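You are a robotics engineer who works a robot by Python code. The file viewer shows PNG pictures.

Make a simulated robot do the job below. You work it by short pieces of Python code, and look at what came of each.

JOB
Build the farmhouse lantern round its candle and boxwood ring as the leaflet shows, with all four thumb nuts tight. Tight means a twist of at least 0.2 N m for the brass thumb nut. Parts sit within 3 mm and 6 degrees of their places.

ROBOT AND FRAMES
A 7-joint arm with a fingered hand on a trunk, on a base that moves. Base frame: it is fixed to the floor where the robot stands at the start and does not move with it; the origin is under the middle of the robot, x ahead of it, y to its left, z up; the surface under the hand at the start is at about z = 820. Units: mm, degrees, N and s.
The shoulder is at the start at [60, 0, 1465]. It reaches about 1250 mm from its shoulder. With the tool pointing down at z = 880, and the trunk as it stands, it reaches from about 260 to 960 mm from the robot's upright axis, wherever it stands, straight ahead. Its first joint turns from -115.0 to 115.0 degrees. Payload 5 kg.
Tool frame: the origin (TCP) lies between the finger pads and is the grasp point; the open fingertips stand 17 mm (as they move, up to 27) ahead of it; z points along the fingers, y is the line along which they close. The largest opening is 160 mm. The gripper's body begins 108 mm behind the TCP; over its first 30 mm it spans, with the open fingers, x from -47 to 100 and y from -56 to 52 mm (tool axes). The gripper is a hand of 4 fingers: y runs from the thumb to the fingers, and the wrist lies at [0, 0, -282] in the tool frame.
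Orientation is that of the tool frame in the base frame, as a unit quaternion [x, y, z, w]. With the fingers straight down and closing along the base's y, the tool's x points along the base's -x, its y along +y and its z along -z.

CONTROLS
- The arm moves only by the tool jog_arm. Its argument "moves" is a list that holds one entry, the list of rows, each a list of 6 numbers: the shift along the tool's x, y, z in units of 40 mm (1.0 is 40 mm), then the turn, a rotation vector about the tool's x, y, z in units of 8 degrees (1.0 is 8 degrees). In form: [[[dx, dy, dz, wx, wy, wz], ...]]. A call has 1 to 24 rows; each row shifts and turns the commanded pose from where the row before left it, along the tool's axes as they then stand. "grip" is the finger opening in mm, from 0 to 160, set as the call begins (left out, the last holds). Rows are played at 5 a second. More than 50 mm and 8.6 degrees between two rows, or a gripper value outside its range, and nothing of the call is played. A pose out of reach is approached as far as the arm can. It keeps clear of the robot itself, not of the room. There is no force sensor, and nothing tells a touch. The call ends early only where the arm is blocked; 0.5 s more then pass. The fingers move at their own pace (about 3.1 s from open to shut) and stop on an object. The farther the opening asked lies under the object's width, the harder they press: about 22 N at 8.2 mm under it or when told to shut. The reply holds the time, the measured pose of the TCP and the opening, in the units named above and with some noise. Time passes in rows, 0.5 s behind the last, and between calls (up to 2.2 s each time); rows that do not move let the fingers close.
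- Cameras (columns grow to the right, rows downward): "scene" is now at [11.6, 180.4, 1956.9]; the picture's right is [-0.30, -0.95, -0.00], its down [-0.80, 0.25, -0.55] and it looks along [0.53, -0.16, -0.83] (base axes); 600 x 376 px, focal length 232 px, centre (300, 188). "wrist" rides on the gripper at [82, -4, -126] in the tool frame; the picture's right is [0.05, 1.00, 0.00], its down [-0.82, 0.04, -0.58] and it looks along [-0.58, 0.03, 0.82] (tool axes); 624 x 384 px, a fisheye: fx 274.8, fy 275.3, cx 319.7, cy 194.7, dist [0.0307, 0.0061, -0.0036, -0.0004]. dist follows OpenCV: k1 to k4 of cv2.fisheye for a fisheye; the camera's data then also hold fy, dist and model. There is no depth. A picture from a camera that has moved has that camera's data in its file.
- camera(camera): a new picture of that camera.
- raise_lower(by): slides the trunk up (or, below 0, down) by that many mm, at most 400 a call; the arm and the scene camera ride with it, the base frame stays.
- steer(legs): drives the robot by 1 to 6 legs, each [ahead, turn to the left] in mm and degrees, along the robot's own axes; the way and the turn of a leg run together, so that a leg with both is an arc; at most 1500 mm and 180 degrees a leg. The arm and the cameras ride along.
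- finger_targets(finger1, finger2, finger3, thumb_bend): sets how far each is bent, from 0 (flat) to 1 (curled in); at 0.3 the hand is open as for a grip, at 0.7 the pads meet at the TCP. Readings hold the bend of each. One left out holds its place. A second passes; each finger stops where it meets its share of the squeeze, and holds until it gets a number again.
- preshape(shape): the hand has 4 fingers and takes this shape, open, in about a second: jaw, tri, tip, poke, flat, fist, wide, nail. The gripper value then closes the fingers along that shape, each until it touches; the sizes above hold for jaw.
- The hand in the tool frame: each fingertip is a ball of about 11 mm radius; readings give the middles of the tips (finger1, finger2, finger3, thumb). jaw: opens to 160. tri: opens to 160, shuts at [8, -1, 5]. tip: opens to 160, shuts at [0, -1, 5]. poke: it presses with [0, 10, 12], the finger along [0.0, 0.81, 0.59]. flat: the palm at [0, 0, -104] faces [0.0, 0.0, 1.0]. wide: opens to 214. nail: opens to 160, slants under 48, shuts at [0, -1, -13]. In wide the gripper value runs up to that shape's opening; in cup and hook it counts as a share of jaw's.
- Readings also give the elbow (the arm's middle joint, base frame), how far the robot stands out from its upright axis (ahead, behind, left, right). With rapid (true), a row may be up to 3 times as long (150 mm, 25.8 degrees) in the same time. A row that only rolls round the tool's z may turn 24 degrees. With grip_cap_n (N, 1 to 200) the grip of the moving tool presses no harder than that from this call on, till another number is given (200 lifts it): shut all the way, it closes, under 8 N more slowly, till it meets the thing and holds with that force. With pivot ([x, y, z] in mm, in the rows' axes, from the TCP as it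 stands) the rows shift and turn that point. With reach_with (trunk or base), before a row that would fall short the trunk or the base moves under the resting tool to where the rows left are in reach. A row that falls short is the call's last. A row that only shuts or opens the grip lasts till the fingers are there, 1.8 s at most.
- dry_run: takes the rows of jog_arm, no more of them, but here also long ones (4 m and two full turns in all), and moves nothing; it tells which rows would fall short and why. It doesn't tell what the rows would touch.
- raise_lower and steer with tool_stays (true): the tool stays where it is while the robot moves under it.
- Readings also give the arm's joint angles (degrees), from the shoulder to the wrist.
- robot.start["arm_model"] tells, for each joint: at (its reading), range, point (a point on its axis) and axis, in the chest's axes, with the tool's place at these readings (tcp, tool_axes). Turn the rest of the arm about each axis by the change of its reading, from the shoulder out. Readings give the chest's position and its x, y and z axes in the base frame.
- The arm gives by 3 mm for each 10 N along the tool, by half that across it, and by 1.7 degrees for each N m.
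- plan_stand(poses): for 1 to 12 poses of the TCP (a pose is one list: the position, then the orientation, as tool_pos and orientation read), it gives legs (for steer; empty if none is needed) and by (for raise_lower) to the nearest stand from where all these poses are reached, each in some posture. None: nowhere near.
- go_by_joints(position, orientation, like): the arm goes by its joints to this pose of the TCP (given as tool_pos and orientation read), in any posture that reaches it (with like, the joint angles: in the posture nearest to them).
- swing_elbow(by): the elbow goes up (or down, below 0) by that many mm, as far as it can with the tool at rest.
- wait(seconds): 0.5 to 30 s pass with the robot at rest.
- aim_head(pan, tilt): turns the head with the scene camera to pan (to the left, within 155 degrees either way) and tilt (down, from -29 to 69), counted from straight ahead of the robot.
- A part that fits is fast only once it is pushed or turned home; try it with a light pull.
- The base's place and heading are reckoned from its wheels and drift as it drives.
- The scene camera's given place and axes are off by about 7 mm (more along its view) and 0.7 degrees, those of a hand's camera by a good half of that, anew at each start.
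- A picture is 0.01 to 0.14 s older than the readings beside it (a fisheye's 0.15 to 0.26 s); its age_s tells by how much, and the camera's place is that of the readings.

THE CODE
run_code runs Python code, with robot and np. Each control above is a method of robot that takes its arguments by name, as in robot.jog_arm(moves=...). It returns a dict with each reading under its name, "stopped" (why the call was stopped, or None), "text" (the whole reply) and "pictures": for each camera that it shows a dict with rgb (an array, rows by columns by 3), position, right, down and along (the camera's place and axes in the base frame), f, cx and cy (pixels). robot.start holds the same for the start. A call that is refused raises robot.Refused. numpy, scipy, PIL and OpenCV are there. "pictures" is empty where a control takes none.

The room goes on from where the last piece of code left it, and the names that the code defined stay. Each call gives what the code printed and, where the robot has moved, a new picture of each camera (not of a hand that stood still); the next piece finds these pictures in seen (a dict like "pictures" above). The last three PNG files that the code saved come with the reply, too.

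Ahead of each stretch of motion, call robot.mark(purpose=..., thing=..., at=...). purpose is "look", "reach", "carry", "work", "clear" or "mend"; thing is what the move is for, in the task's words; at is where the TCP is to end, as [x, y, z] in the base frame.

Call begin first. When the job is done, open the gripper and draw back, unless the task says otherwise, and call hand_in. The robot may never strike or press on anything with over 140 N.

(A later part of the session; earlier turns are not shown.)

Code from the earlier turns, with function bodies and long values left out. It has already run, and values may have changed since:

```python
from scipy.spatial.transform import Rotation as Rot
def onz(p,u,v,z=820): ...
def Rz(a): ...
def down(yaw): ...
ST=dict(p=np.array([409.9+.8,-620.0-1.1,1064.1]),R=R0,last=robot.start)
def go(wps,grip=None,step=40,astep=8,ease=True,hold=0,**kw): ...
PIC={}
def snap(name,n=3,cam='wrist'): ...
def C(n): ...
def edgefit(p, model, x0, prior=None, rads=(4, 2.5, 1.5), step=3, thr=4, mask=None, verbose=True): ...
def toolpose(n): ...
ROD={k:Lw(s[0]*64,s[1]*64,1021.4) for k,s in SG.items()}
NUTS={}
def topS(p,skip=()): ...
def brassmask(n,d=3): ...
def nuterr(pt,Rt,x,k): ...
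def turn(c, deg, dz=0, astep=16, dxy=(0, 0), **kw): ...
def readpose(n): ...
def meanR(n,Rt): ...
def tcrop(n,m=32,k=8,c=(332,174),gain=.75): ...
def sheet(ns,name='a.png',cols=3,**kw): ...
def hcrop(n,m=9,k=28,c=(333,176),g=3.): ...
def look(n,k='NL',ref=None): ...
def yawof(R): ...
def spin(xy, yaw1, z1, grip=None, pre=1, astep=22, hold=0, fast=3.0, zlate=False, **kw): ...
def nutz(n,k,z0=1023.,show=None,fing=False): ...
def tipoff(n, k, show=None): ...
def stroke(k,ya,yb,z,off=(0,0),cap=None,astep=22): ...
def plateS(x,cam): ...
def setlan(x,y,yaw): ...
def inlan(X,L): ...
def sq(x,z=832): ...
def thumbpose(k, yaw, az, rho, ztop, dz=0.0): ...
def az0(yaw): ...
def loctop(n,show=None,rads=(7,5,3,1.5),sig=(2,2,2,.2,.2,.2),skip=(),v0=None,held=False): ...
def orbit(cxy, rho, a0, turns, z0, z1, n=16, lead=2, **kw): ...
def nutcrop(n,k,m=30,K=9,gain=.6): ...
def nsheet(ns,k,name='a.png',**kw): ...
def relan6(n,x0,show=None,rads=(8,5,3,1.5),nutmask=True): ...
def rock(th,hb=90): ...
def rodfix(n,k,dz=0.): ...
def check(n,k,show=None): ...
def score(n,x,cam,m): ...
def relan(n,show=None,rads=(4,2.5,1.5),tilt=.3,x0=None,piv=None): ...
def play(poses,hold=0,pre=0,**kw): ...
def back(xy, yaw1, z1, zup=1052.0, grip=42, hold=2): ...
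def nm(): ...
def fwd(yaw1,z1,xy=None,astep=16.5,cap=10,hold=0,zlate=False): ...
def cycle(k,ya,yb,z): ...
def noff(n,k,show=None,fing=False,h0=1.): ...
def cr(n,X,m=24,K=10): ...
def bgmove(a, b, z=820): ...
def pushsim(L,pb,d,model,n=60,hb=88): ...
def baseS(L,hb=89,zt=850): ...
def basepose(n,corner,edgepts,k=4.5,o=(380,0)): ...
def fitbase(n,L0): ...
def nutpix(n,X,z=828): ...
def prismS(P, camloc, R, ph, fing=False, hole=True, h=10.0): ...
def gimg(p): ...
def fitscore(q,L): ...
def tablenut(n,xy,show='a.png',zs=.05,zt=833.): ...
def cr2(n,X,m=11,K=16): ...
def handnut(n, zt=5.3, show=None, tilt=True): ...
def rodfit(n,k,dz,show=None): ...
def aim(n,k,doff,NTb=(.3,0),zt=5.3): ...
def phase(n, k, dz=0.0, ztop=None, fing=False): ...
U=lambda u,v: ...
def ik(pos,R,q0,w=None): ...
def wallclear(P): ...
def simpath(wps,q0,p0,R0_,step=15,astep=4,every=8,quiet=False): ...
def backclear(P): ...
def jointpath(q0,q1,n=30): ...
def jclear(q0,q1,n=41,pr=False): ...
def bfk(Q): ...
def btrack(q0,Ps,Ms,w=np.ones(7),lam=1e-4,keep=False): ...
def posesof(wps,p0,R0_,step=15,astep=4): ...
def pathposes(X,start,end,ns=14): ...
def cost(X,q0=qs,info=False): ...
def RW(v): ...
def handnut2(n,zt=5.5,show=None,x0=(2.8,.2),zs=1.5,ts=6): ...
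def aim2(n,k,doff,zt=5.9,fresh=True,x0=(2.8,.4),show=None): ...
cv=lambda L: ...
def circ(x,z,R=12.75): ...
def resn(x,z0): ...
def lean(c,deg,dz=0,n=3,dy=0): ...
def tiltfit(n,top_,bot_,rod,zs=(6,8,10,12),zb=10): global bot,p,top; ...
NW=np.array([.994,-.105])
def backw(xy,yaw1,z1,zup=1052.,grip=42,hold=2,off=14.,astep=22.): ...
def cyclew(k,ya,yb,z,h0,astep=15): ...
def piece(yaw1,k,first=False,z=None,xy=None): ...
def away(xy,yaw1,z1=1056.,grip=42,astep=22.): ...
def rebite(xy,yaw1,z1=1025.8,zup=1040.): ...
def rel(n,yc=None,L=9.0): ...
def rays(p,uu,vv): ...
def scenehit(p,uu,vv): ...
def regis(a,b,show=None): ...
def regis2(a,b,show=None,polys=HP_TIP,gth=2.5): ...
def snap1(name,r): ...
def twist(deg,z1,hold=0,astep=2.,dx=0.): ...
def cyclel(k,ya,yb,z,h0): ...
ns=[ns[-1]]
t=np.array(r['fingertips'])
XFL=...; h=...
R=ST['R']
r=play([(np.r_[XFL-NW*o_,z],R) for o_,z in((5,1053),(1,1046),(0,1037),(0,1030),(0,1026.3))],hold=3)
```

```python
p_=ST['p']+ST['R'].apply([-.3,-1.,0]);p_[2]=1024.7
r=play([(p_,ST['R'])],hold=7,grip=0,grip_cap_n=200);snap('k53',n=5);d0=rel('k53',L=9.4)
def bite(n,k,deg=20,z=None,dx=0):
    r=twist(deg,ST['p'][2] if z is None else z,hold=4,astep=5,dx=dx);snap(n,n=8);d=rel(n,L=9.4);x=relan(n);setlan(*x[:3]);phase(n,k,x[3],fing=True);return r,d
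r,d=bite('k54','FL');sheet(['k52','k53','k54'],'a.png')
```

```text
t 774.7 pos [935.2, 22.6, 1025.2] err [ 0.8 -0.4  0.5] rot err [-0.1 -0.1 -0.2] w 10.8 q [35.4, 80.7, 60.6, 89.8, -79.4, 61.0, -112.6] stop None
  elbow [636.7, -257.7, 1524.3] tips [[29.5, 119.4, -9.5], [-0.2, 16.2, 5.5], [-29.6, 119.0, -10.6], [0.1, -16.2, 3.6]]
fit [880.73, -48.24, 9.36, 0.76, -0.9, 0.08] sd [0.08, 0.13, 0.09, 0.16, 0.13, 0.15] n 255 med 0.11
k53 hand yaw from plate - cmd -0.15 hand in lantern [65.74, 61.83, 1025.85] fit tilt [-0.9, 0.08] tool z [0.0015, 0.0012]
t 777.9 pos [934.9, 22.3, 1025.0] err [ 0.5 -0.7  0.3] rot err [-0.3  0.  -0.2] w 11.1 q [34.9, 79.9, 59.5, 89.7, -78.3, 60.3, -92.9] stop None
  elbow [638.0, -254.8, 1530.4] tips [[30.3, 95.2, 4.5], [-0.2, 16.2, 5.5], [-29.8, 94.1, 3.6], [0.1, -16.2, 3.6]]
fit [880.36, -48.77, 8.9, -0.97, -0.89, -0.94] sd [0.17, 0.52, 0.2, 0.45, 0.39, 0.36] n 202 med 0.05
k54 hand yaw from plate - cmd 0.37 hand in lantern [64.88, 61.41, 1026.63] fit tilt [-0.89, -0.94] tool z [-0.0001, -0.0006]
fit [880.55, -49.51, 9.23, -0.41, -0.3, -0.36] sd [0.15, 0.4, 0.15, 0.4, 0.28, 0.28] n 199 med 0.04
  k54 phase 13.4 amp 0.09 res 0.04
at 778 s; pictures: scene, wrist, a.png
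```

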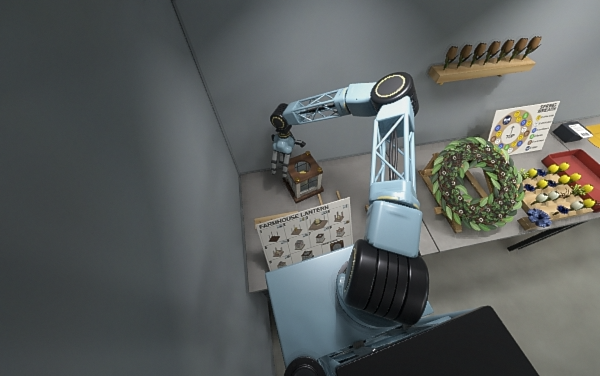

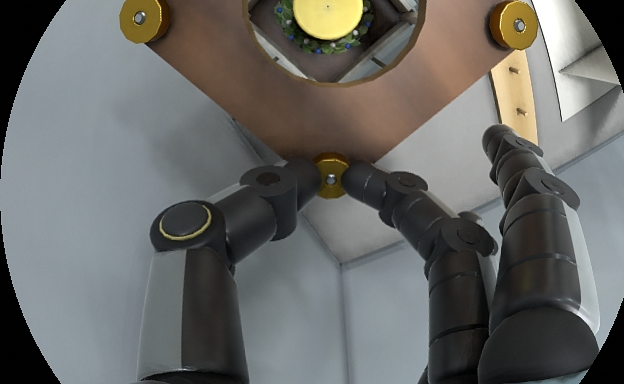

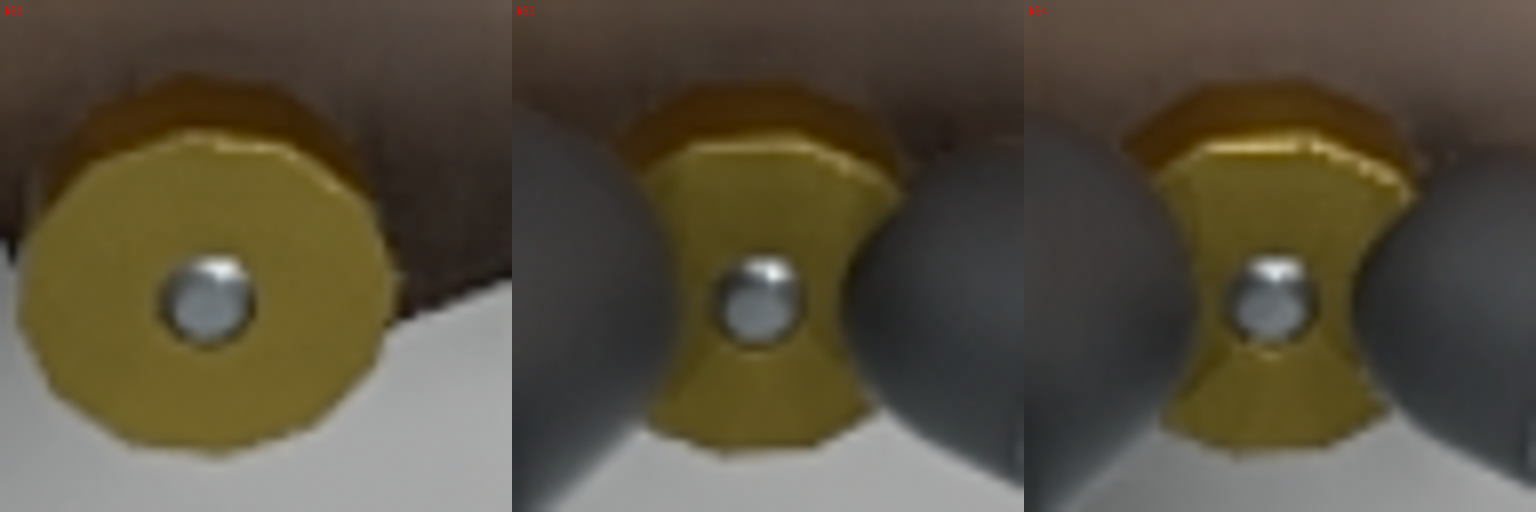

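```python
ns=['k54'];ph=13.4
for i in range(3):
    n=nm();r=twist(24,ST['p'][2],hold=3,astep=6);snap(n,n=8);x=relan(n);setlan(*x[:3]);pt,Rt=toolpose(n);p1=phase(n,'FL',x[3],fing=True);lag=(p1-(ph-24)+5)%30-5;ph=p1;ns.append(n)
    print('   lag %.1f reading yaw - cmd %.2f'%(lag,(yawof(Rt)-ST['yaw']+180)%360-180),'lantern',x[:3].round(2))
    if lag>5 or np.linalg.norm(np.array(r['tool_pos'])-ST['p'])>3.2:break
sheet(ns,'a.png',cols=2)
```

```text
t 779.4 pos [932.5, 21.6, 1027.0] err [-1.9 -1.4  2.3] rot err [-0.3  0.2 -0.1] w 11.0 q [34.0, 78.5, 57.6, 89.7, -76.4, 58.8, -69.3] stop None
  elbow [640.2, -246.3, 1540.0] tips [[30.3, 95.2, 4.5], [-0.2, 16.2, 5.5], [-29.8, 94.1, 3.6], [0.1, -16.2, 3.6]]
fit [881.39, -49.77, 9.73, 0.88, 0.46, 0.58] sd [0.07, 0.09, 0.05, 0.09, 0.12, 0.12] n 307 med 0.13
  m57 phase 21.7 amp 0.07 res 0.07
   lag 2.3 reading yaw - cmd -0.05 lantern [881.4 -49.8   9.7]
at 779 s; pictures: scene, wrist, a.png
```

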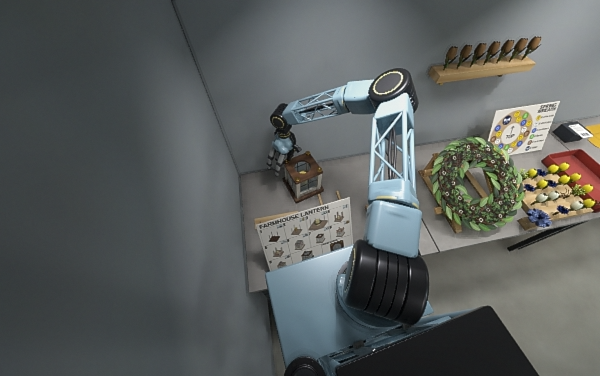

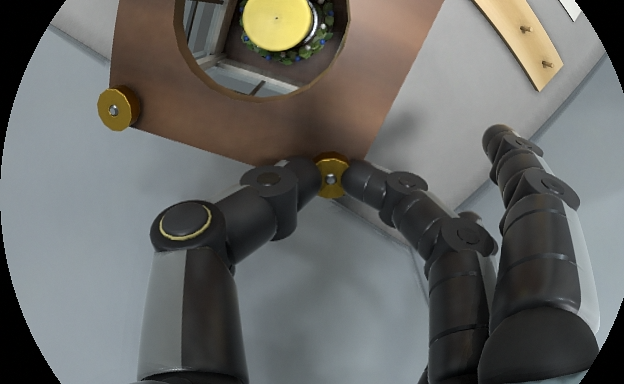

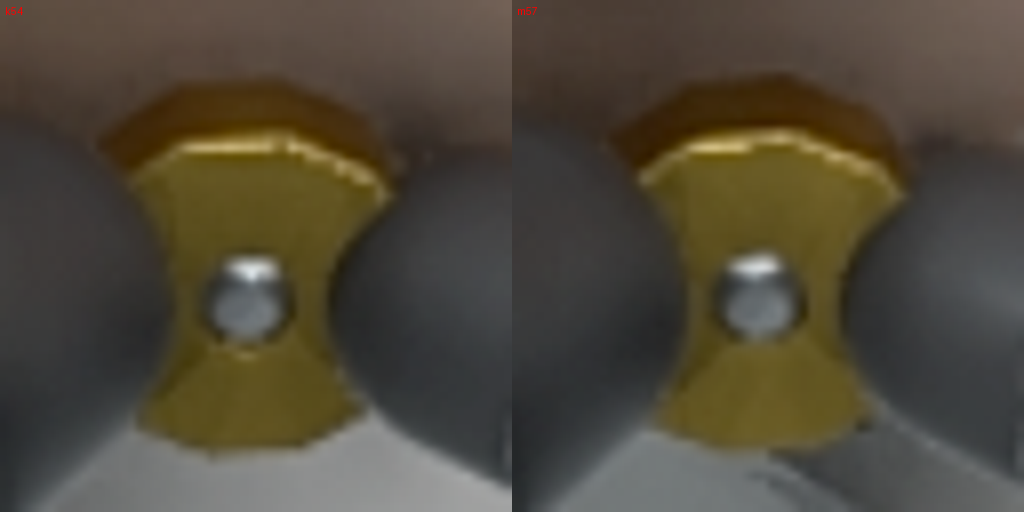

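```python
def hpos(n):
    x=relan(n);pt,Rt=toolpose(n);return Rz(-x[2]).apply(pt-np.r_[x[:2],x[3]])
for i in range(3):
    n=nm();r=twist(20,ST['p'][2],hold=3,astep=5);snap(n,n=8);x=relan(n);setlan(*x[:3]);pt,Rt=toolpose(n);p1=phase(n,'FL',x[3],fing=True);lag=(p1-(ph-20)+5)%30-5;ph=p1;ns.append(n);hp_=hpos(n)
    print('   lag %.1f reading yaw - cmd %.2f'%(lag,(yawof(Rt)-ST['yaw']+180)%360-180),'lantern',x[:3].round(2),'hand',hp_.round(1))
    if lag>5 or np.linalg.norm(hp_-[64.5,62.8,1025.8])>3.5:break
sheet(ns[1:],'a.png',cols=2)
```

```text
t 781.0 pos [933.2, 20.0, 1024.6] err [-1.2 -3.  -0.1] rot err [-0.5  0.1  0. ] w 11.1 q [33.5, 78.1, 56.5, 89.8, -76.0, 57.7, -49.4] stop None
  elbow [641.5, -244.3, 1546.8] tips [[30.3, 95.2, 4.5], [-0.2, 16.2, 5.5], [-29.8, 94.1, 3.6], [0.1, -16.2, 3.6]]
fit [881.45, -51.37, 9.42, 0.0, 0.47, 0.22] sd [0.07, 0.03, 0.05, 0.08, 0.08, 0.07] n 381 med 0.12
  m58 phase 5.3 amp 0.06 res 0.06
fit [881.46, -51.37, 9.43, -0.01, 0.46, 0.21] sd [0.07, 0.03, 0.05, 0.08, 0.08, 0.07] n 381 med 0.12
   lag 3.5 reading yaw - cmd 0.15 lantern [881.5 -51.4   9.4] hand [  63.6   61.9 1026.1]
t 782.4 pos [932.7, 20.0, 1024.7] err [-1.7 -3.   0. ] rot err [-0.4  0.2  0.1] w 11.1 q [32.8, 77.0, 55.0, 89.8, -74.3, 56.5, -30.0] stop None
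  elbow [642.9, -238.6, 1553.4] tips [[30.3, 95.2, 4.5], [-1.0, 18.2, 6.3], [-29.8, 94.1, 3.6], [0.0, -16.1, 2.7]]
fit [881.7, -49.7, 9.58, -1.7, 0.22, -0.05] sd [0.06, 0.03, 0.06, 0.09, 0.07, 0.07] n 349 med 0.1
  m59 phase 18.3 amp 0.15 res 0.05
fit [881.59, -49.43, 9.73, -1.07, 0.53, -0.17] sd [0.06, 0.03, 0.06, 0.11, 0.08, 0.06] n 346 med 0.11
   lag 3.0 reading yaw - cmd 0.20 lantern [881.7 -49.7   9.6] hand [  63.6   61.2 1026. ]
t 784.1 pos [933.0, 23.5, 1032.3] err [-1.4  0.5  7.6] rot err [-0.8  0.2  0.1] w 10.0 q [31.7, 75.5, 53.4, 89.7, -72.3, 55.5, -10.6] stop None
  elbow [645.3, -227.1, 1568.5] tips [[30.2, 94.6, 3.9], [0.4, 16.3, 6.6], [-30.1, 96.0, 3.8], [-0.3, -11.4, 1.1]]
fit [880.6, -50.17, 9.57, -0.32, -0.04, -0.36] sd [0.06, 0.04, 0.04, 0.09, 0.05, 0.09] n 388 med 0.1
  m60 phase 29.1 amp 0.57 res 0.15
fit [880.61, -50.17, 9.56, -0.32, -0.03, -0.34] sd [0.06, 0.04, 0.04, 0.09, 0.05, 0.09] n 386 med 0.1
   lag 0.8 reading yaw - cmd 0.26 lantern [880.6 -50.2   9.6] hand [  64.    62.8 1032.5]
at 784 s; pictures: scene, wrist, a.png
```

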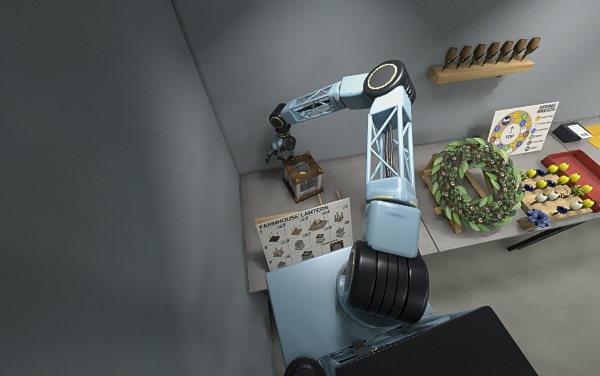

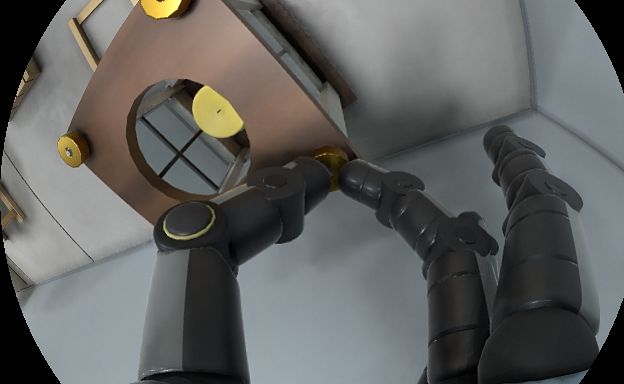

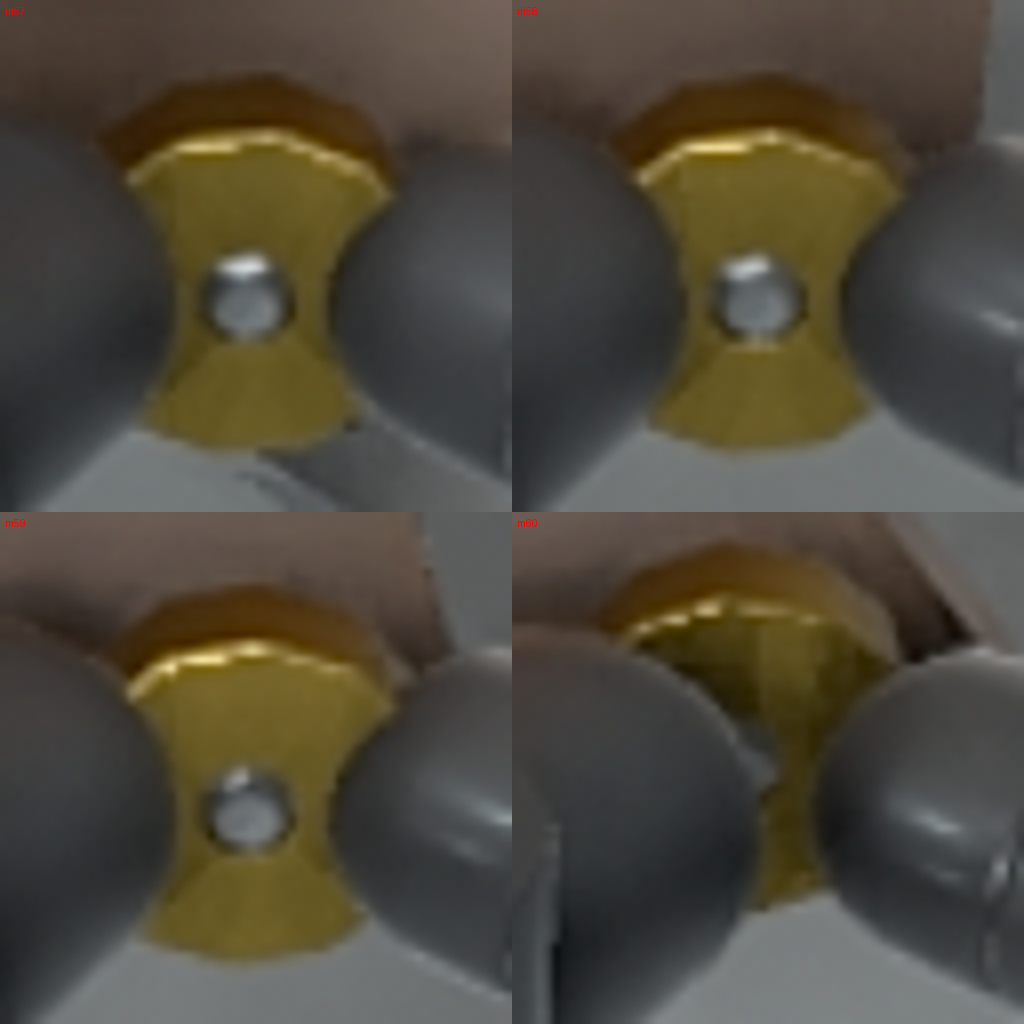

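```python
p_=ST['p'].copy();robot.mark(purpose='clear',thing='brass thumb nut',at=[float(p_[0]),float(p_[1]),1046.])
r=play([(np.r_[p_[:2],z],ST['R']) for z in(1029,1034,1040,1046)],hold=3,grip=40);snap('k55',n=8)
rel('m60',L=9.4);rel('k55',L=9.4);bgmove('m60','k55');x=relan('k55');setlan(*x[:3]);phase('k55','FL',x[3]);noff('k55','FL',show='a.png');print(ROD)
for k in('NL','NR','FR'):
    try:phase('k55',k,x[3])
    except Exception as e:print(k,'n/a')
phase('k52','NL');noff('k52','NL',show='b.png')
```

```text
t 785.6 pos [933.5, 22.1, 1044.8] err [-0.9 -0.9 -1.2] rot err [-0.3  0.1 -0. ] w 40.2 q [32.3, 74.3, 53.8, 90.5, -71.2, 55.5, -10.8] stop None
  elbow [639.9, -231.5, 1578.8] tips [[30.0, 121.9, -13.2], [-0.1, 31.0, 6.2], [-30.1, 124.5, -14.6], [0.1, -33.9, 4.6]]
fit [880.61, -50.17, 9.57, -0.32, -0.04, -0.35] sd [0.06, 0.04, 0.04, 0.09, 0.06, 0.09] n 387 med 0.1
m60 hand yaw from plate - cmd 0.09 hand in lantern [64.03, 62.82, 1032.46] fit tilt [-0.04, -0.35] tool z [-0.0011, -0.0132]
fit [881.03, -50.39, 9.57, -0.62, -0.1, -0.41] sd [0.06, 0.03, 0.04, 0.05, 0.05, 0.1] n 388 med 0.07
k55 hand yaw from plate - cmd -0.24 hand in lantern [64.85, 62.15, 1045.32] fit tilt [-0.1, -0.41] tool z [0.0002, -0.0047]
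m60 k55 move [0.62, 0.483, 12.967, 0.208, -0.237, -0.293] sd [0.215, 0.24, 0.079, 0.038, 0.042, 0.004] 3084
fit [881.05, -50.39, 9.57, -0.62, -0.09, -0.39] sd [0.06, 0.03, 0.04, 0.05, 0.05, 0.1] n 388 med 0.07
  k55 phase 6.8 amp 0.13 res 0.06
  k55 tip over nut 0.65  R 12.88  phase(world) 6.3  (lantern) 26.7  side 0.04
{'NL': array([ 807.3,    2.1, 1021.4]), 'NR': array([ 828.6, -124.1, 1021.4]), 'FL': array([ 933.5,   23.4, 1021.4]), 'FR': array([ 954.8, -102.9, 1021.4])}
NL n/a
  k55 phase 19.2 amp 0.16 res 0.07
  k55 phase 18.3 amp 0.11 res 0.32
  k52 phase 8.9 amp 0.11 res 0.07
  k52 tip over nut 0.87  R 12.81  phase(world) 11.0  (lantern) 1.4  side 0.24
at 786 s; pictures: scene, wrist, a.png, b.png
```

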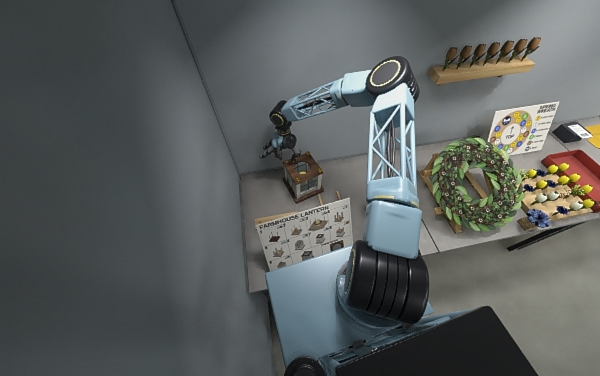

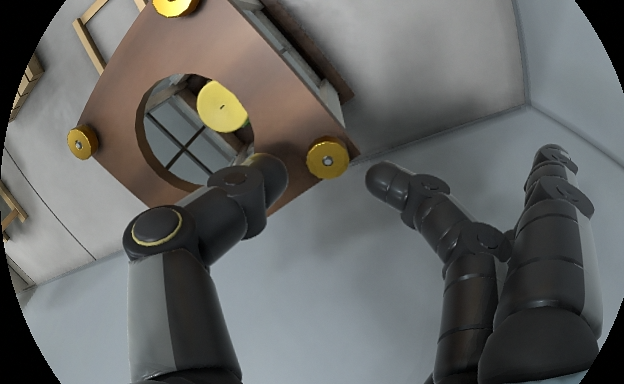

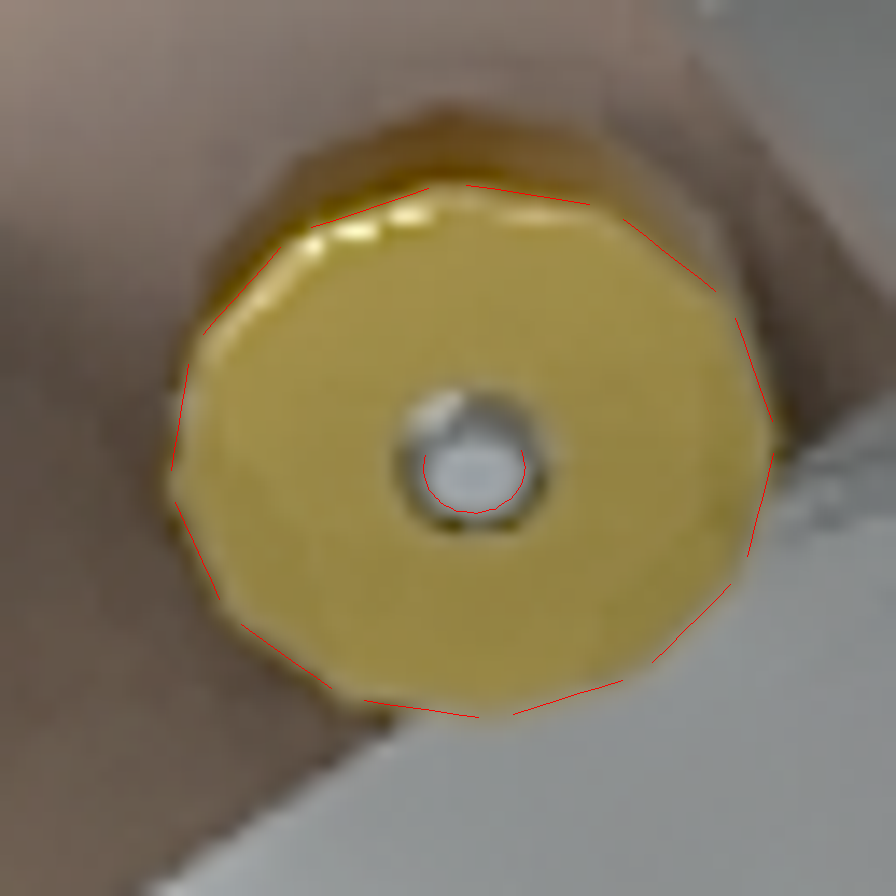

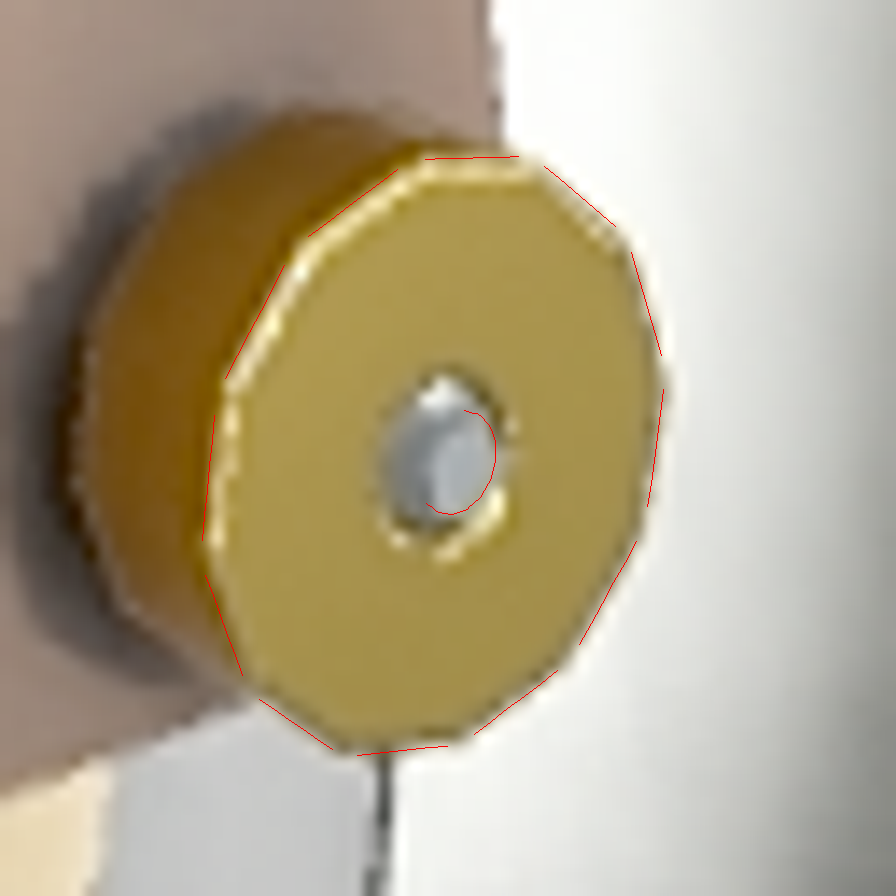

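```python
LE=Rot.from_rotvec([-3.4,0,0],degrees=True);dl=lambda y:down(y)*LE
def tipcrop(n):
    # the rod tip's centre against the nut's outline, in the tool frame at the nut's top
    im=PIC[n]['rgb'].astype(float)[140:215,294:366];from scipy import ndimage as ni
    M=((im[...,0]-im[...,2])>.42*im[...,0])&(im[...,1]>.72*im[...,0]);M=ni.binary_opening(M);F=ni.binary_fill_holes(ni.binary_closing(M));H_=F&~ni.binary_closing(M);lab,nl=ni.label(H_)
    if not nl:return None
    j=1+np.argmax(ni.sum(H_,lab,range(1,nl+1)));v,u=ni.center_of_mass(lab==j);return u+294,v+140
def nutintool(n):
    x=relan(n);pt,Rt=toolpose(n);uv=tipcrop(n);X=onz(C(n),uv[0],uv[1],1020.6+x[3]);e=Rt.inv().apply(X-pt);print('  %s nut top in tool'%n,e.round(2),'hand z %.2f'%(pt[2]-x[3]));return e,pt[2]-x[3]
for n_ in('k52','k53','k54','m58','k55','k37','k41','k45'):
    try:nutintool(n_)
    except Exception as e:print(n_,e)
xy=ST['p'][:2].copy();robot.mark(purpose='work',thing='brass thumb nut',at=[float(v) for v in np.r_[xy,1025]])
r=go([(np.r_[xy,1046],dl(46)),(np.r_[xy,1040],dl(56)),(np.r_[xy,1026],dl(56))],step=10,astep=8,hold=3);ST['yaw']=56.
snap('k56',n=6);e,z=nutintool('k56');rel('k56',L=9.5)
```

```text
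fit [880.21, -50.12, 9.2, -0.25, -0.6, -0.11] sd [0.08, 0.13, 0.08, 0.15, 0.13, 0.14] n 238 med 0.06
  k52 nut top in tool [ 0.7 -1.   4.4] hand z 1025.03
fit [880.72, -48.32, 9.34, 0.8, -0.84, 0.02] sd [0.07, 0.12, 0.08, 0.15, 0.13, 0.13] n 255 med 0.1
  k53 nut top in tool [0.2 1.7 5.2] hand z 1025.81
fit [880.58, -49.38, 9.2, -0.57, -0.34, -0.41] sd [0.16, 0.44, 0.16, 0.45, 0.31, 0.3] n 197 med 0.04
  k54 nut top in tool [0.1 1.7 5.6] hand z 1026.23
fit [881.45, -51.38, 9.42, 0.02, 0.49, 0.22] sd [0.07, 0.03, 0.05, 0.08, 0.08, 0.07] n 378 med 0.11
  m58 nut top in tool [0.3 1.5 5.4] hand z 1026.06
fit [881.79, -52.45, 9.27, -1.27, 1.12, 0.52] sd [0.11, 0.03, 0.05, 0.06, 0.06, 0.18] n 345 med 0.14
  k55 nut top in tool [ 0.8  0.5 25.4] hand z 1045.97
fit [881.43, -49.62, 8.92, -0.55, 0.2, 0.03] sd [0.06, 0.03, 0.04, 0.05, 0.07, 0.09] n 375 med 0.08
  k37 nut top in tool [0.4 0.3 5.4] hand z 1025.98
fit [879.56, -49.44, 8.98, -0.76, -0.06, 0.04] sd [0.05, 0.06, 0.04, 0.09, 0.07, 0.1] n 334 med 0.08
  k41 nut top in tool [-0.1 -0.7  5.1] hand z 1025.70
fit [880.44, -50.23, 9.43, -0.98, 0.3, 0.08] sd [0.05, 0.03, 0.03, 0.05, 0.06, 0.07] n 392 med 0.09
  k45 nut top in tool [2.7 0.3 4.2] hand z 1024.82
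t 789.3 pos [932.3, 23.6, 1022.6] err [-2.1  0.6 -3.4] rot err [-0.1  0.1 -0.1] w 39.9 q [35.5, 82.1, 61.4, 87.5, -76.0, 62.7, -100.2] stop None
fit [880.54, -50.64, 9.16, 1.58, -0.67, -0.36] sd [0.14, 0.15, 0.11, 0.25, 0.13, 0.2] n 206 med 0.05
  k56 nut top in tool [ 0.8 -1.2  3.2] hand z 1023.87
fit [880.45, -50.68, 9.09, 1.71, -0.74, -0.48] sd [0.15, 0.15, 0.12, 0.25, 0.14, 0.2] n 206 med 0.05
k56 hand yaw from plate - cmd 0.24 hand in lantern [63.85, 63.93, 1023.74] fit tilt [-0.74, -0.48] tool z [-0.0472, 0.032]
at 789 s; pictures: scene, wrist
```

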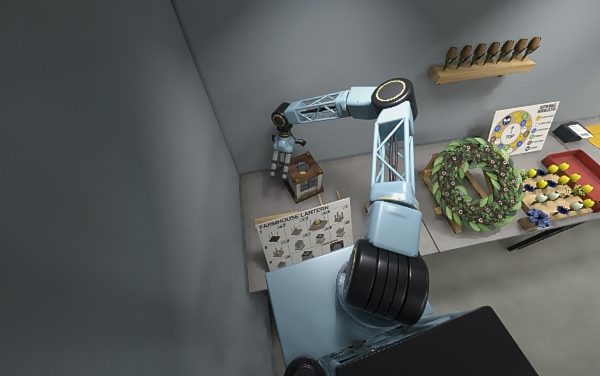

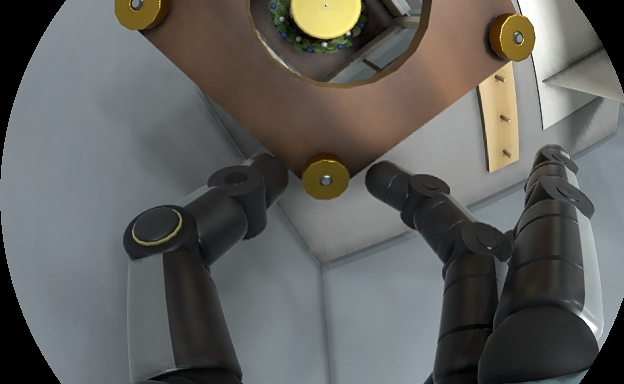

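```python
p_=ST['p']+down(56).apply([.4,-1.8,0])
r=play([(p_,ST['R'])],hold=8,grip=0,grip_cap_n=200);snap('k57',n=6);nutintool('k57')
def twistl(deg,astep=5,hold=4,dz=0.,dx=0.):
    y0=ST['yaw'];p0=ST['p'].copy();n=int(np.ceil(deg/astep-1e-6));xh=down(y0-deg/2).apply([1,0,0])
    r=play([(p0+[0,0,dz*f]+xh*dx*f,dl(y0-deg*f)) for f in np.linspace(0,1,n+1)[1:]],hold=hold);ST['yaw']=y0-deg;return r
def state(n,k):
    x=relan(n);pt,Rt=toolpose(n);ey=(Rt*PIC[n]['cR'].inv()).as_rotvec(degrees=True)[2]
    try:e,z=nutintool(n)
    except Exception:e=None
    ph=phase(n,k,x[3],fing=True);print('  %s wind-up: reading %.2f, by plate %.2f'%(n,ey,ey-(x[2]-9.5)));return ph,e
state('k56','FL');state('k57','FL')
r=twistl(15);snap('k58',n=8);state('k58','FL');sheet(['k56','k57','k58'],'a.png')
```

```text
t 791.6 pos [933.0, 24.4, 1030.2] err [-2.7  2.7  4.2] rot err [-0.1 -0.2  0.1] w 13.8 q [35.8, 82.4, 62.3, 87.4, -76.5, 63.5, -100.4] stop None
  elbow [635.2, -263.5, 1513.5] tips [[30.0, 111.6, -4.2], [0.4, 12.4, 5.0], [-30.2, 112.7, -5.3], [0.3, -14.1, 0.2]]
fit [880.5, -48.43, 8.22, 1.29, -0.77, -0.26] sd [0.12, 0.16, 0.1, 0.22, 0.15, 0.18] n 216 med 0.07
Traceback (most recent call last):
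  File "code342", line 2, in <module>
    r=play([(p_,ST['R'])],hold=8,grip=0,grip_cap_n=200);snap('k57',n=6);nutintool('k57')
                                                                        ~~~~~~~~~^^^^^^^
  File "code341", line 9, in nutintool
    x=relan(n);pt,Rt=toolpose(n);uv=tipcrop(n);X=onz(C(n),uv[0],uv[1],1020.6+x[3]);e=Rt.inv().apply(X-pt);print('  %s nut top in tool'%n,e.round(2),'hand z %.2f'%(pt[2]-x[3]));return e,pt[2]-x[3]
                                                          ~~^^^
TypeError: 'NoneType' object is not subscriptable
at 792 s; pictures: scene, wrist
```

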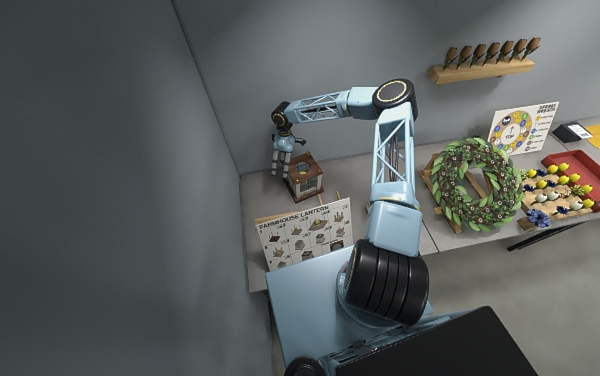

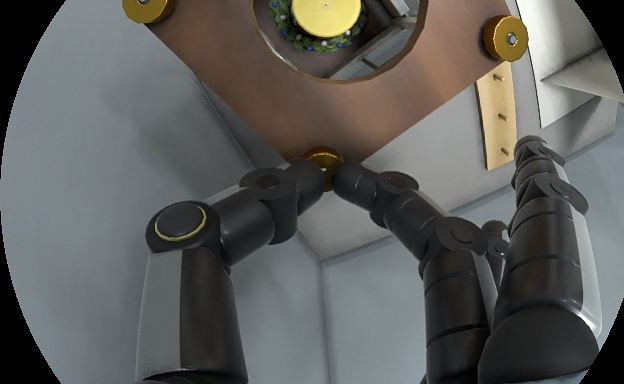

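```python
def twistl(deg,astep=5,hold=4,dz=0.,dx=0.):
    y0=ST['yaw'];p0=ST['p'].copy();n=int(np.ceil(deg/astep-1e-6));xh=down(y0-deg/2).apply([1,0,0]);L_=down(y0).inv()*ST['R']
    r=play([(p0+[0,0,dz*min(1,2*f)]+xh*dx*f,down(y0-deg*f)*L_) for f in np.linspace(0,1,n+1)[1:]],hold=hold);ST['yaw']=y0-deg;return r
def nearphase(n,k):
    # corners of the nut's lower outline on the camera's side
    x=relan(n);p=C(n);q=gimg(p);c=Rz(x[2]).apply([dict(NL=-64,NR=-64,FL=64,FR=64)[k],dict(NL=64,NR=-64,FL=64,FR=-64)[k],0])+np.r_[x[:2],1020.6+x[3]];a=p['position']-c;az=np.degrees(np.arctan2(a[1],a[0]));best=None
    for ph0 in np.arange(0,30,5.):
        def md(y):
            S=[]
            for i in range(12):
                mid=((ph0+30*i+15-az+180)%360)-180
                if abs(mid)>48:continue
                for z in(-.2,-9.7):
                    f=lambda t:np.r_[y[:2],c[2]+z]+12.85*np.array([np.cos(np.radians(t)),np.sin(np.radians(t)),0]);A_,B_=f(y[2]+30*i),f(y[2]+30*i+30);S.append((A_+(B_-A_)*.1,B_+(A_-B_)*.1))
            return S
        try:y,L=edgefit(q,md,np.r_[c[:2],ph0],rads=(3,2,1.5),step=1,thr=3,verbose=False);sc=fitscore(q,L)
        except Exception:continue
        if best is None or sc>best[0]:best=(sc,y,L)
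    return best[1][2]%30,x
def state(n,k):
    ph,x=nearphase(n,k);pt,Rt=toolpose(n);ey=(Rt*PIC[n]['cR'].inv()).as_rotvec(degrees=True)[2]
    print('  >> %s nut phase %.1f wind-up: reading %.2f, by plate %.2f  z-cmd %.1f'%(n,ph,ey,ey-(x[2]-9.5),pt[2]-PIC[n]['cp'][2]));return ph
state('k56','FL');state('k57','FL')
r=twistl(20,dz=-4);snap('k58',n=8);state('k58','FL');sheet(['k56','k57','k58'],'a.png')
```

```text
fit [880.54, -50.64, 9.16, 1.58, -0.67, -0.36] sd [0.14, 0.15, 0.11, 0.25, 0.13, 0.2] n 206 med 0.05
  >> k56 nut phase 9.8 wind-up: reading -0.17, by plate 0.17  z-cmd -0.6
fit [880.5, -48.43, 8.22, 1.29, -0.77, -0.26] sd [0.12, 0.16, 0.1, 0.22, 0.15, 0.18] n 216 med 0.07
  >> k57 nut phase 19.8 wind-up: reading 0.10, by plate 1.38  z-cmd 5.4
t 793.5 pos [934.0, 25.0, 1031.6] err [-1.7  3.3  9.6] rot err [ 0.1 -0.5  0.6] w 12.8 q [35.9, 81.0, 61.0, 88.2, -75.1, 60.8, -81.3] stop None
  elbow [635.7, -260.1, 1521.7] tips [[29.5, 94.6, 4.9], [0.4, 12.4, 5.0], [-29.8, 94.8, 5.0], [0.5, -14.2, 0.2]]
fit [880.69, -50.03, 8.6, -1.11, 0.4, 0.56] sd [0.06, 0.1, 0.05, 0.1, 0.12, 0.12] n 277 med 0.07
  >> k58 nut phase 16.1 wind-up: reading 0.62, by plate 1.52  z-cmd 8.6
at 794 s; pictures: scene, wrist, a.png
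```

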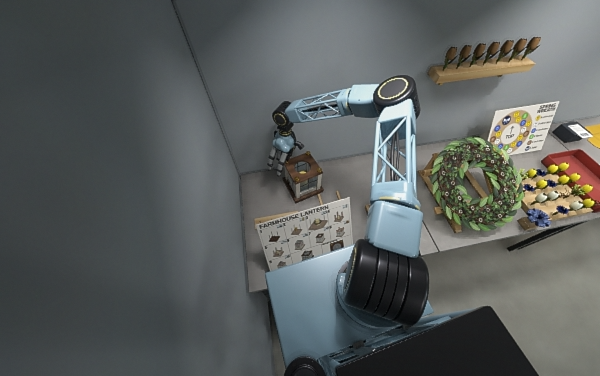

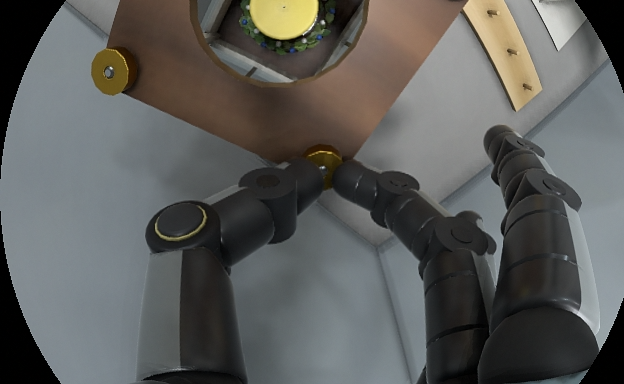

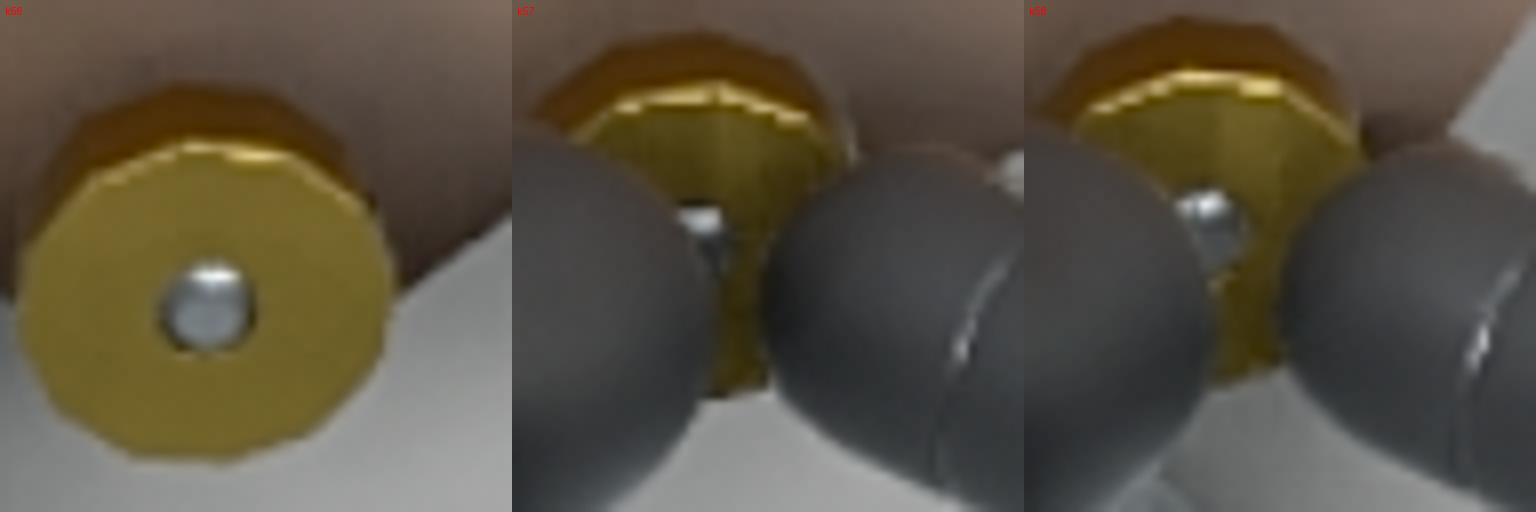

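```python
p_=ST['p'].copy();robot.mark(purpose='clear',thing='brass thumb nut',at=[float(p_[0]),float(p_[1]),1048.])
r=play([(np.r_[p_[:2],z],ST['R']) for z in(1027,1033,1040,1048)],hold=3,grip=40);snap('k59',n=8)
state('k59','FL');bgmove('k58','k59');setlan(880.5,-50,8.7);x=relan('k59',show='b.png');setlan(*x[:3]);phase('k59','FL',x[3]);noff('k59','FL',show='a.png');print(ROD)
```

```text
t 795.0 pos [934.5, 21.7, 1044.9] err [-1.2  0.  -3.1] rot err [ 0.  -0.1 -0.3] w 40.6 q [36.5, 80.3, 61.9, 88.6, -74.7, 61.9, -80.6] stop None
  elbow [631.4, -264.3, 1532.1] tips [[29.9, 123.9, -15.2], [-0.1, 31.6, 7.8], [-30.0, 123.7, -15.3], [-0.4, -32.9, 4.0]]
fit [881.78, -49.88, 8.61, 0.41, 0.57, 0.36] sd [0.07, 0.11, 0.07, 0.12, 0.16, 0.15] n 239 med 0.07
  >> k59 nut phase 16.8 wind-up: reading -0.21, by plate 0.67  z-cmd -1.2
k58 k59 move [0.305, -3.111, 14.246, -0.1, 0.391, -0.907] sd [0.056, 0.083, 0.077, 0.01, 0.013, 0.008] 5594
fit [881.76, -49.84, 8.6, 0.37, 0.52, 0.32] sd [0.07, 0.11, 0.07, 0.12, 0.16, 0.15] n 241 med 0.07
  k59 phase 18.0 amp 0.07 res 0.04
  k59 tip over nut 0.52  R 12.95  phase(world) 17.7  (lantern) 9.1  side 0.03
{'NL': array([ 808.9,    3.9, 1021.4]), 'NR': array([ 828.1, -122.7, 1021.4]), 'FL': array([ 935.5,   23. , 1021.4]), 'FR': array([ 954.6, -103.6, 1021.4])}
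at 795 s; pictures: scene, wrist, b.png, a.png
```

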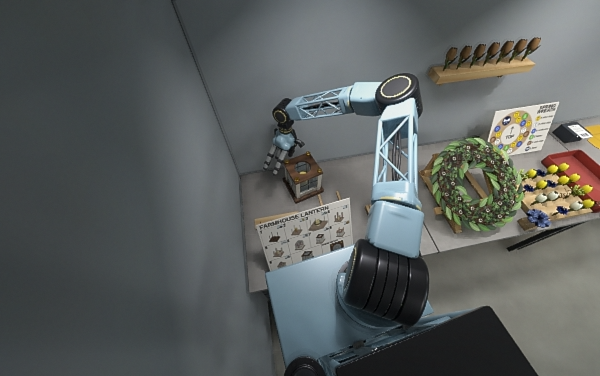

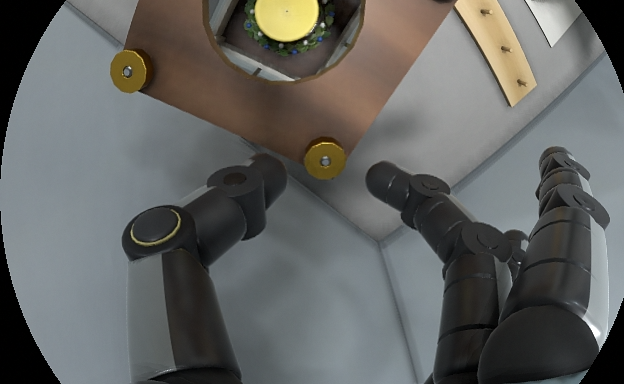

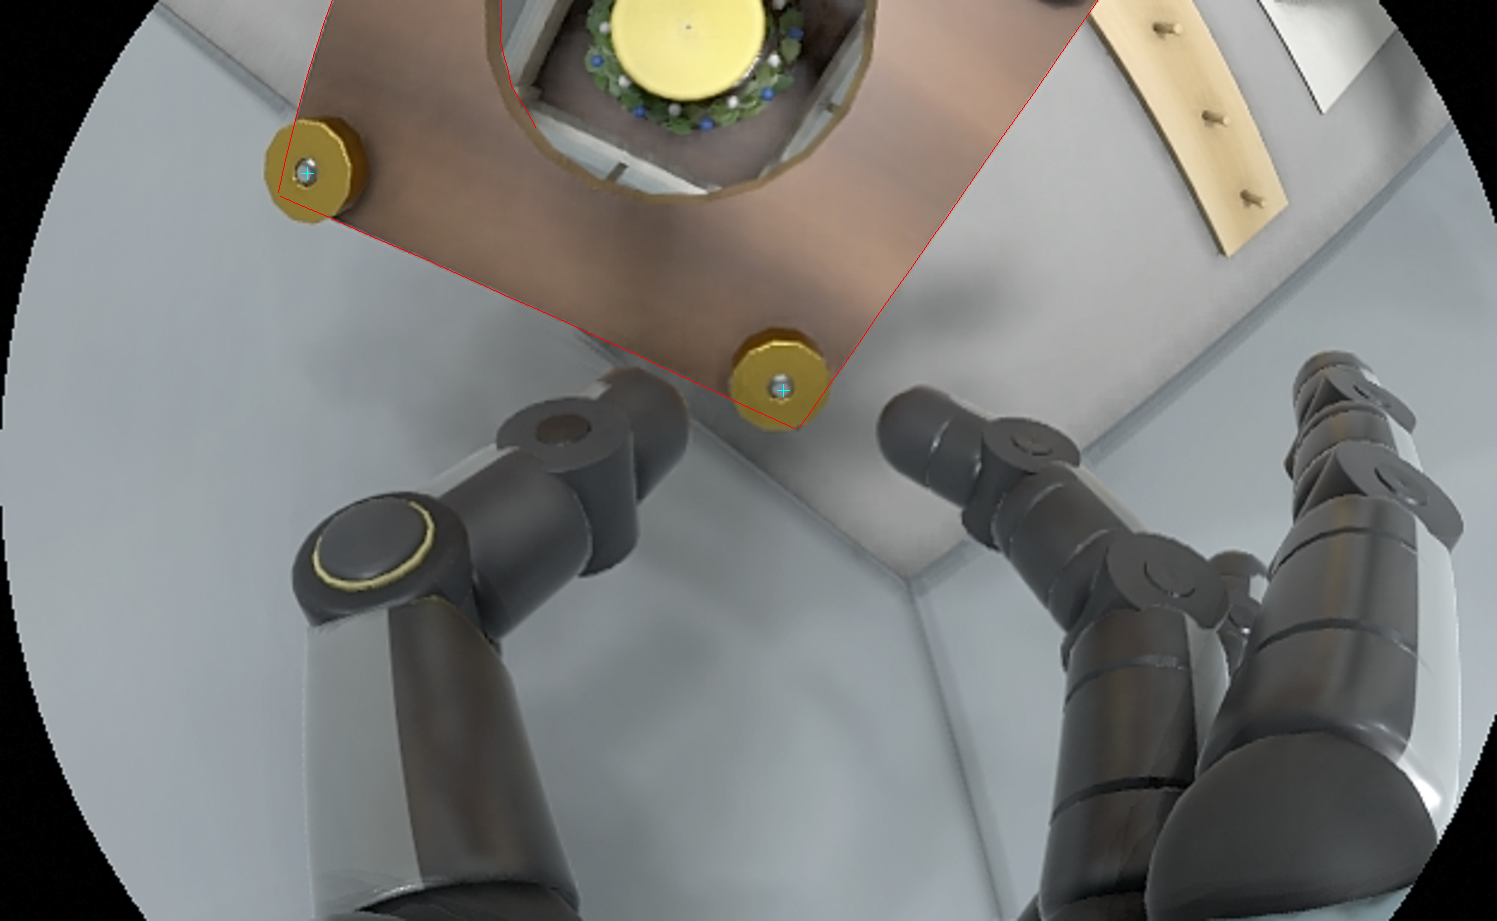

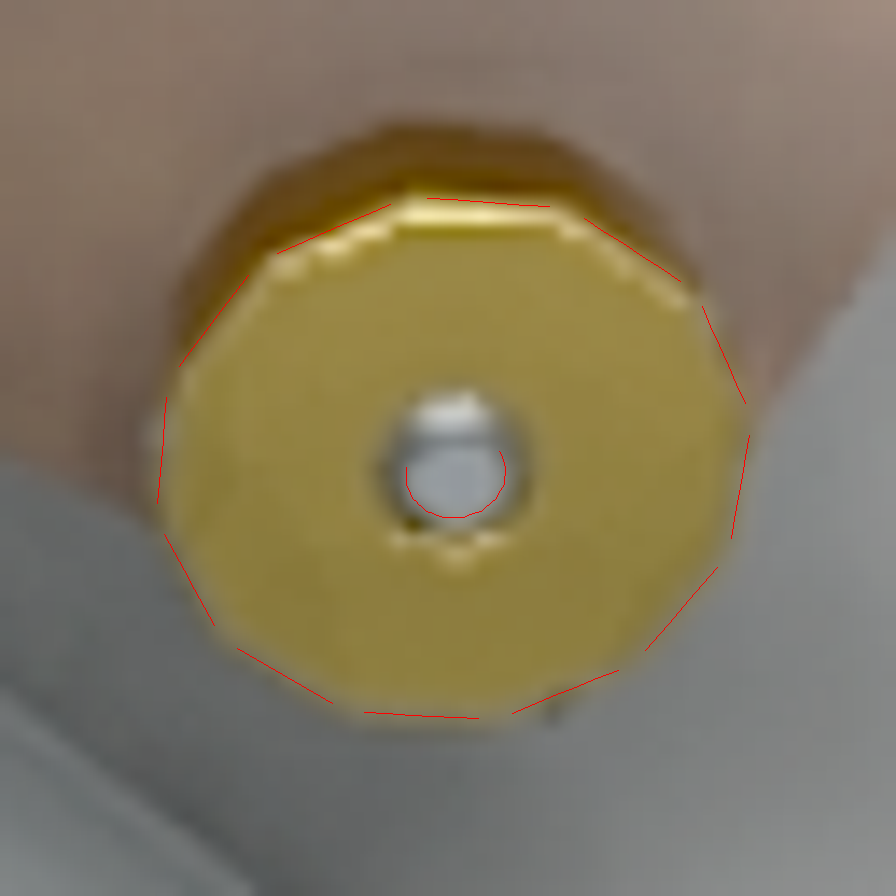

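```python
NUTS['FL']=1010.4;setlan(881.2,-49.9,8.6);XNL=ROD['NL'][:2]+[1.,0]
robot.mark(purpose='reach',thing='brass thumb nut',at=[float(v) for v in np.r_[XNL,1030]])
r=go([(np.r_[XNL+[14,2],1050],None),(np.r_[XNL+[2,0],1046],None),(np.r_[XNL,1038],None),(np.r_[XNL,1030],None)],step=26,hold=3)
snap('k60',n=8);e,z=nutintool('k60');state('k60','NL');x=relan('k60');setlan(*x[:3]);noff('k60','NL',show='a.png')
```

```text
t 797.3 pos [807.6, 4.8, 1029.4] err [-1.7  1.  -0.6] rot err [ 0.  -0.1 -0.3] w 40.5 q [44.5, 75.7, 58.4, 109.4, -81.8, 54.5, -68.4] stop None
fit [882.05, -49.25, 8.42, -0.61, -0.06, -0.15] sd [0.03, 0.06, 0.03, 0.05, 0.08, 0.07] n 379 med 0.11
  k60 nut top in tool [ 0.6 -2.4  9.8] hand z 1030.57
fit [882.05, -49.25, 8.42, -0.61, -0.06, -0.15] sd [0.03, 0.06, 0.03, 0.05, 0.08, 0.07] n 379 med 0.11
  >> k60 nut phase 14.4 wind-up: reading -0.25, by plate 0.83  z-cmd -0.0
fit [882.05, -49.25, 8.42, -0.61, -0.06, -0.15] sd [0.03, 0.06, 0.03, 0.05, 0.08, 0.07] n 379 med 0.11
  k60 tip over nut 0.59  R 12.93  phase(world) 11.7  (lantern) 3.3  side 0.25
at 797 s; pictures: scene, wrist, a.png
```

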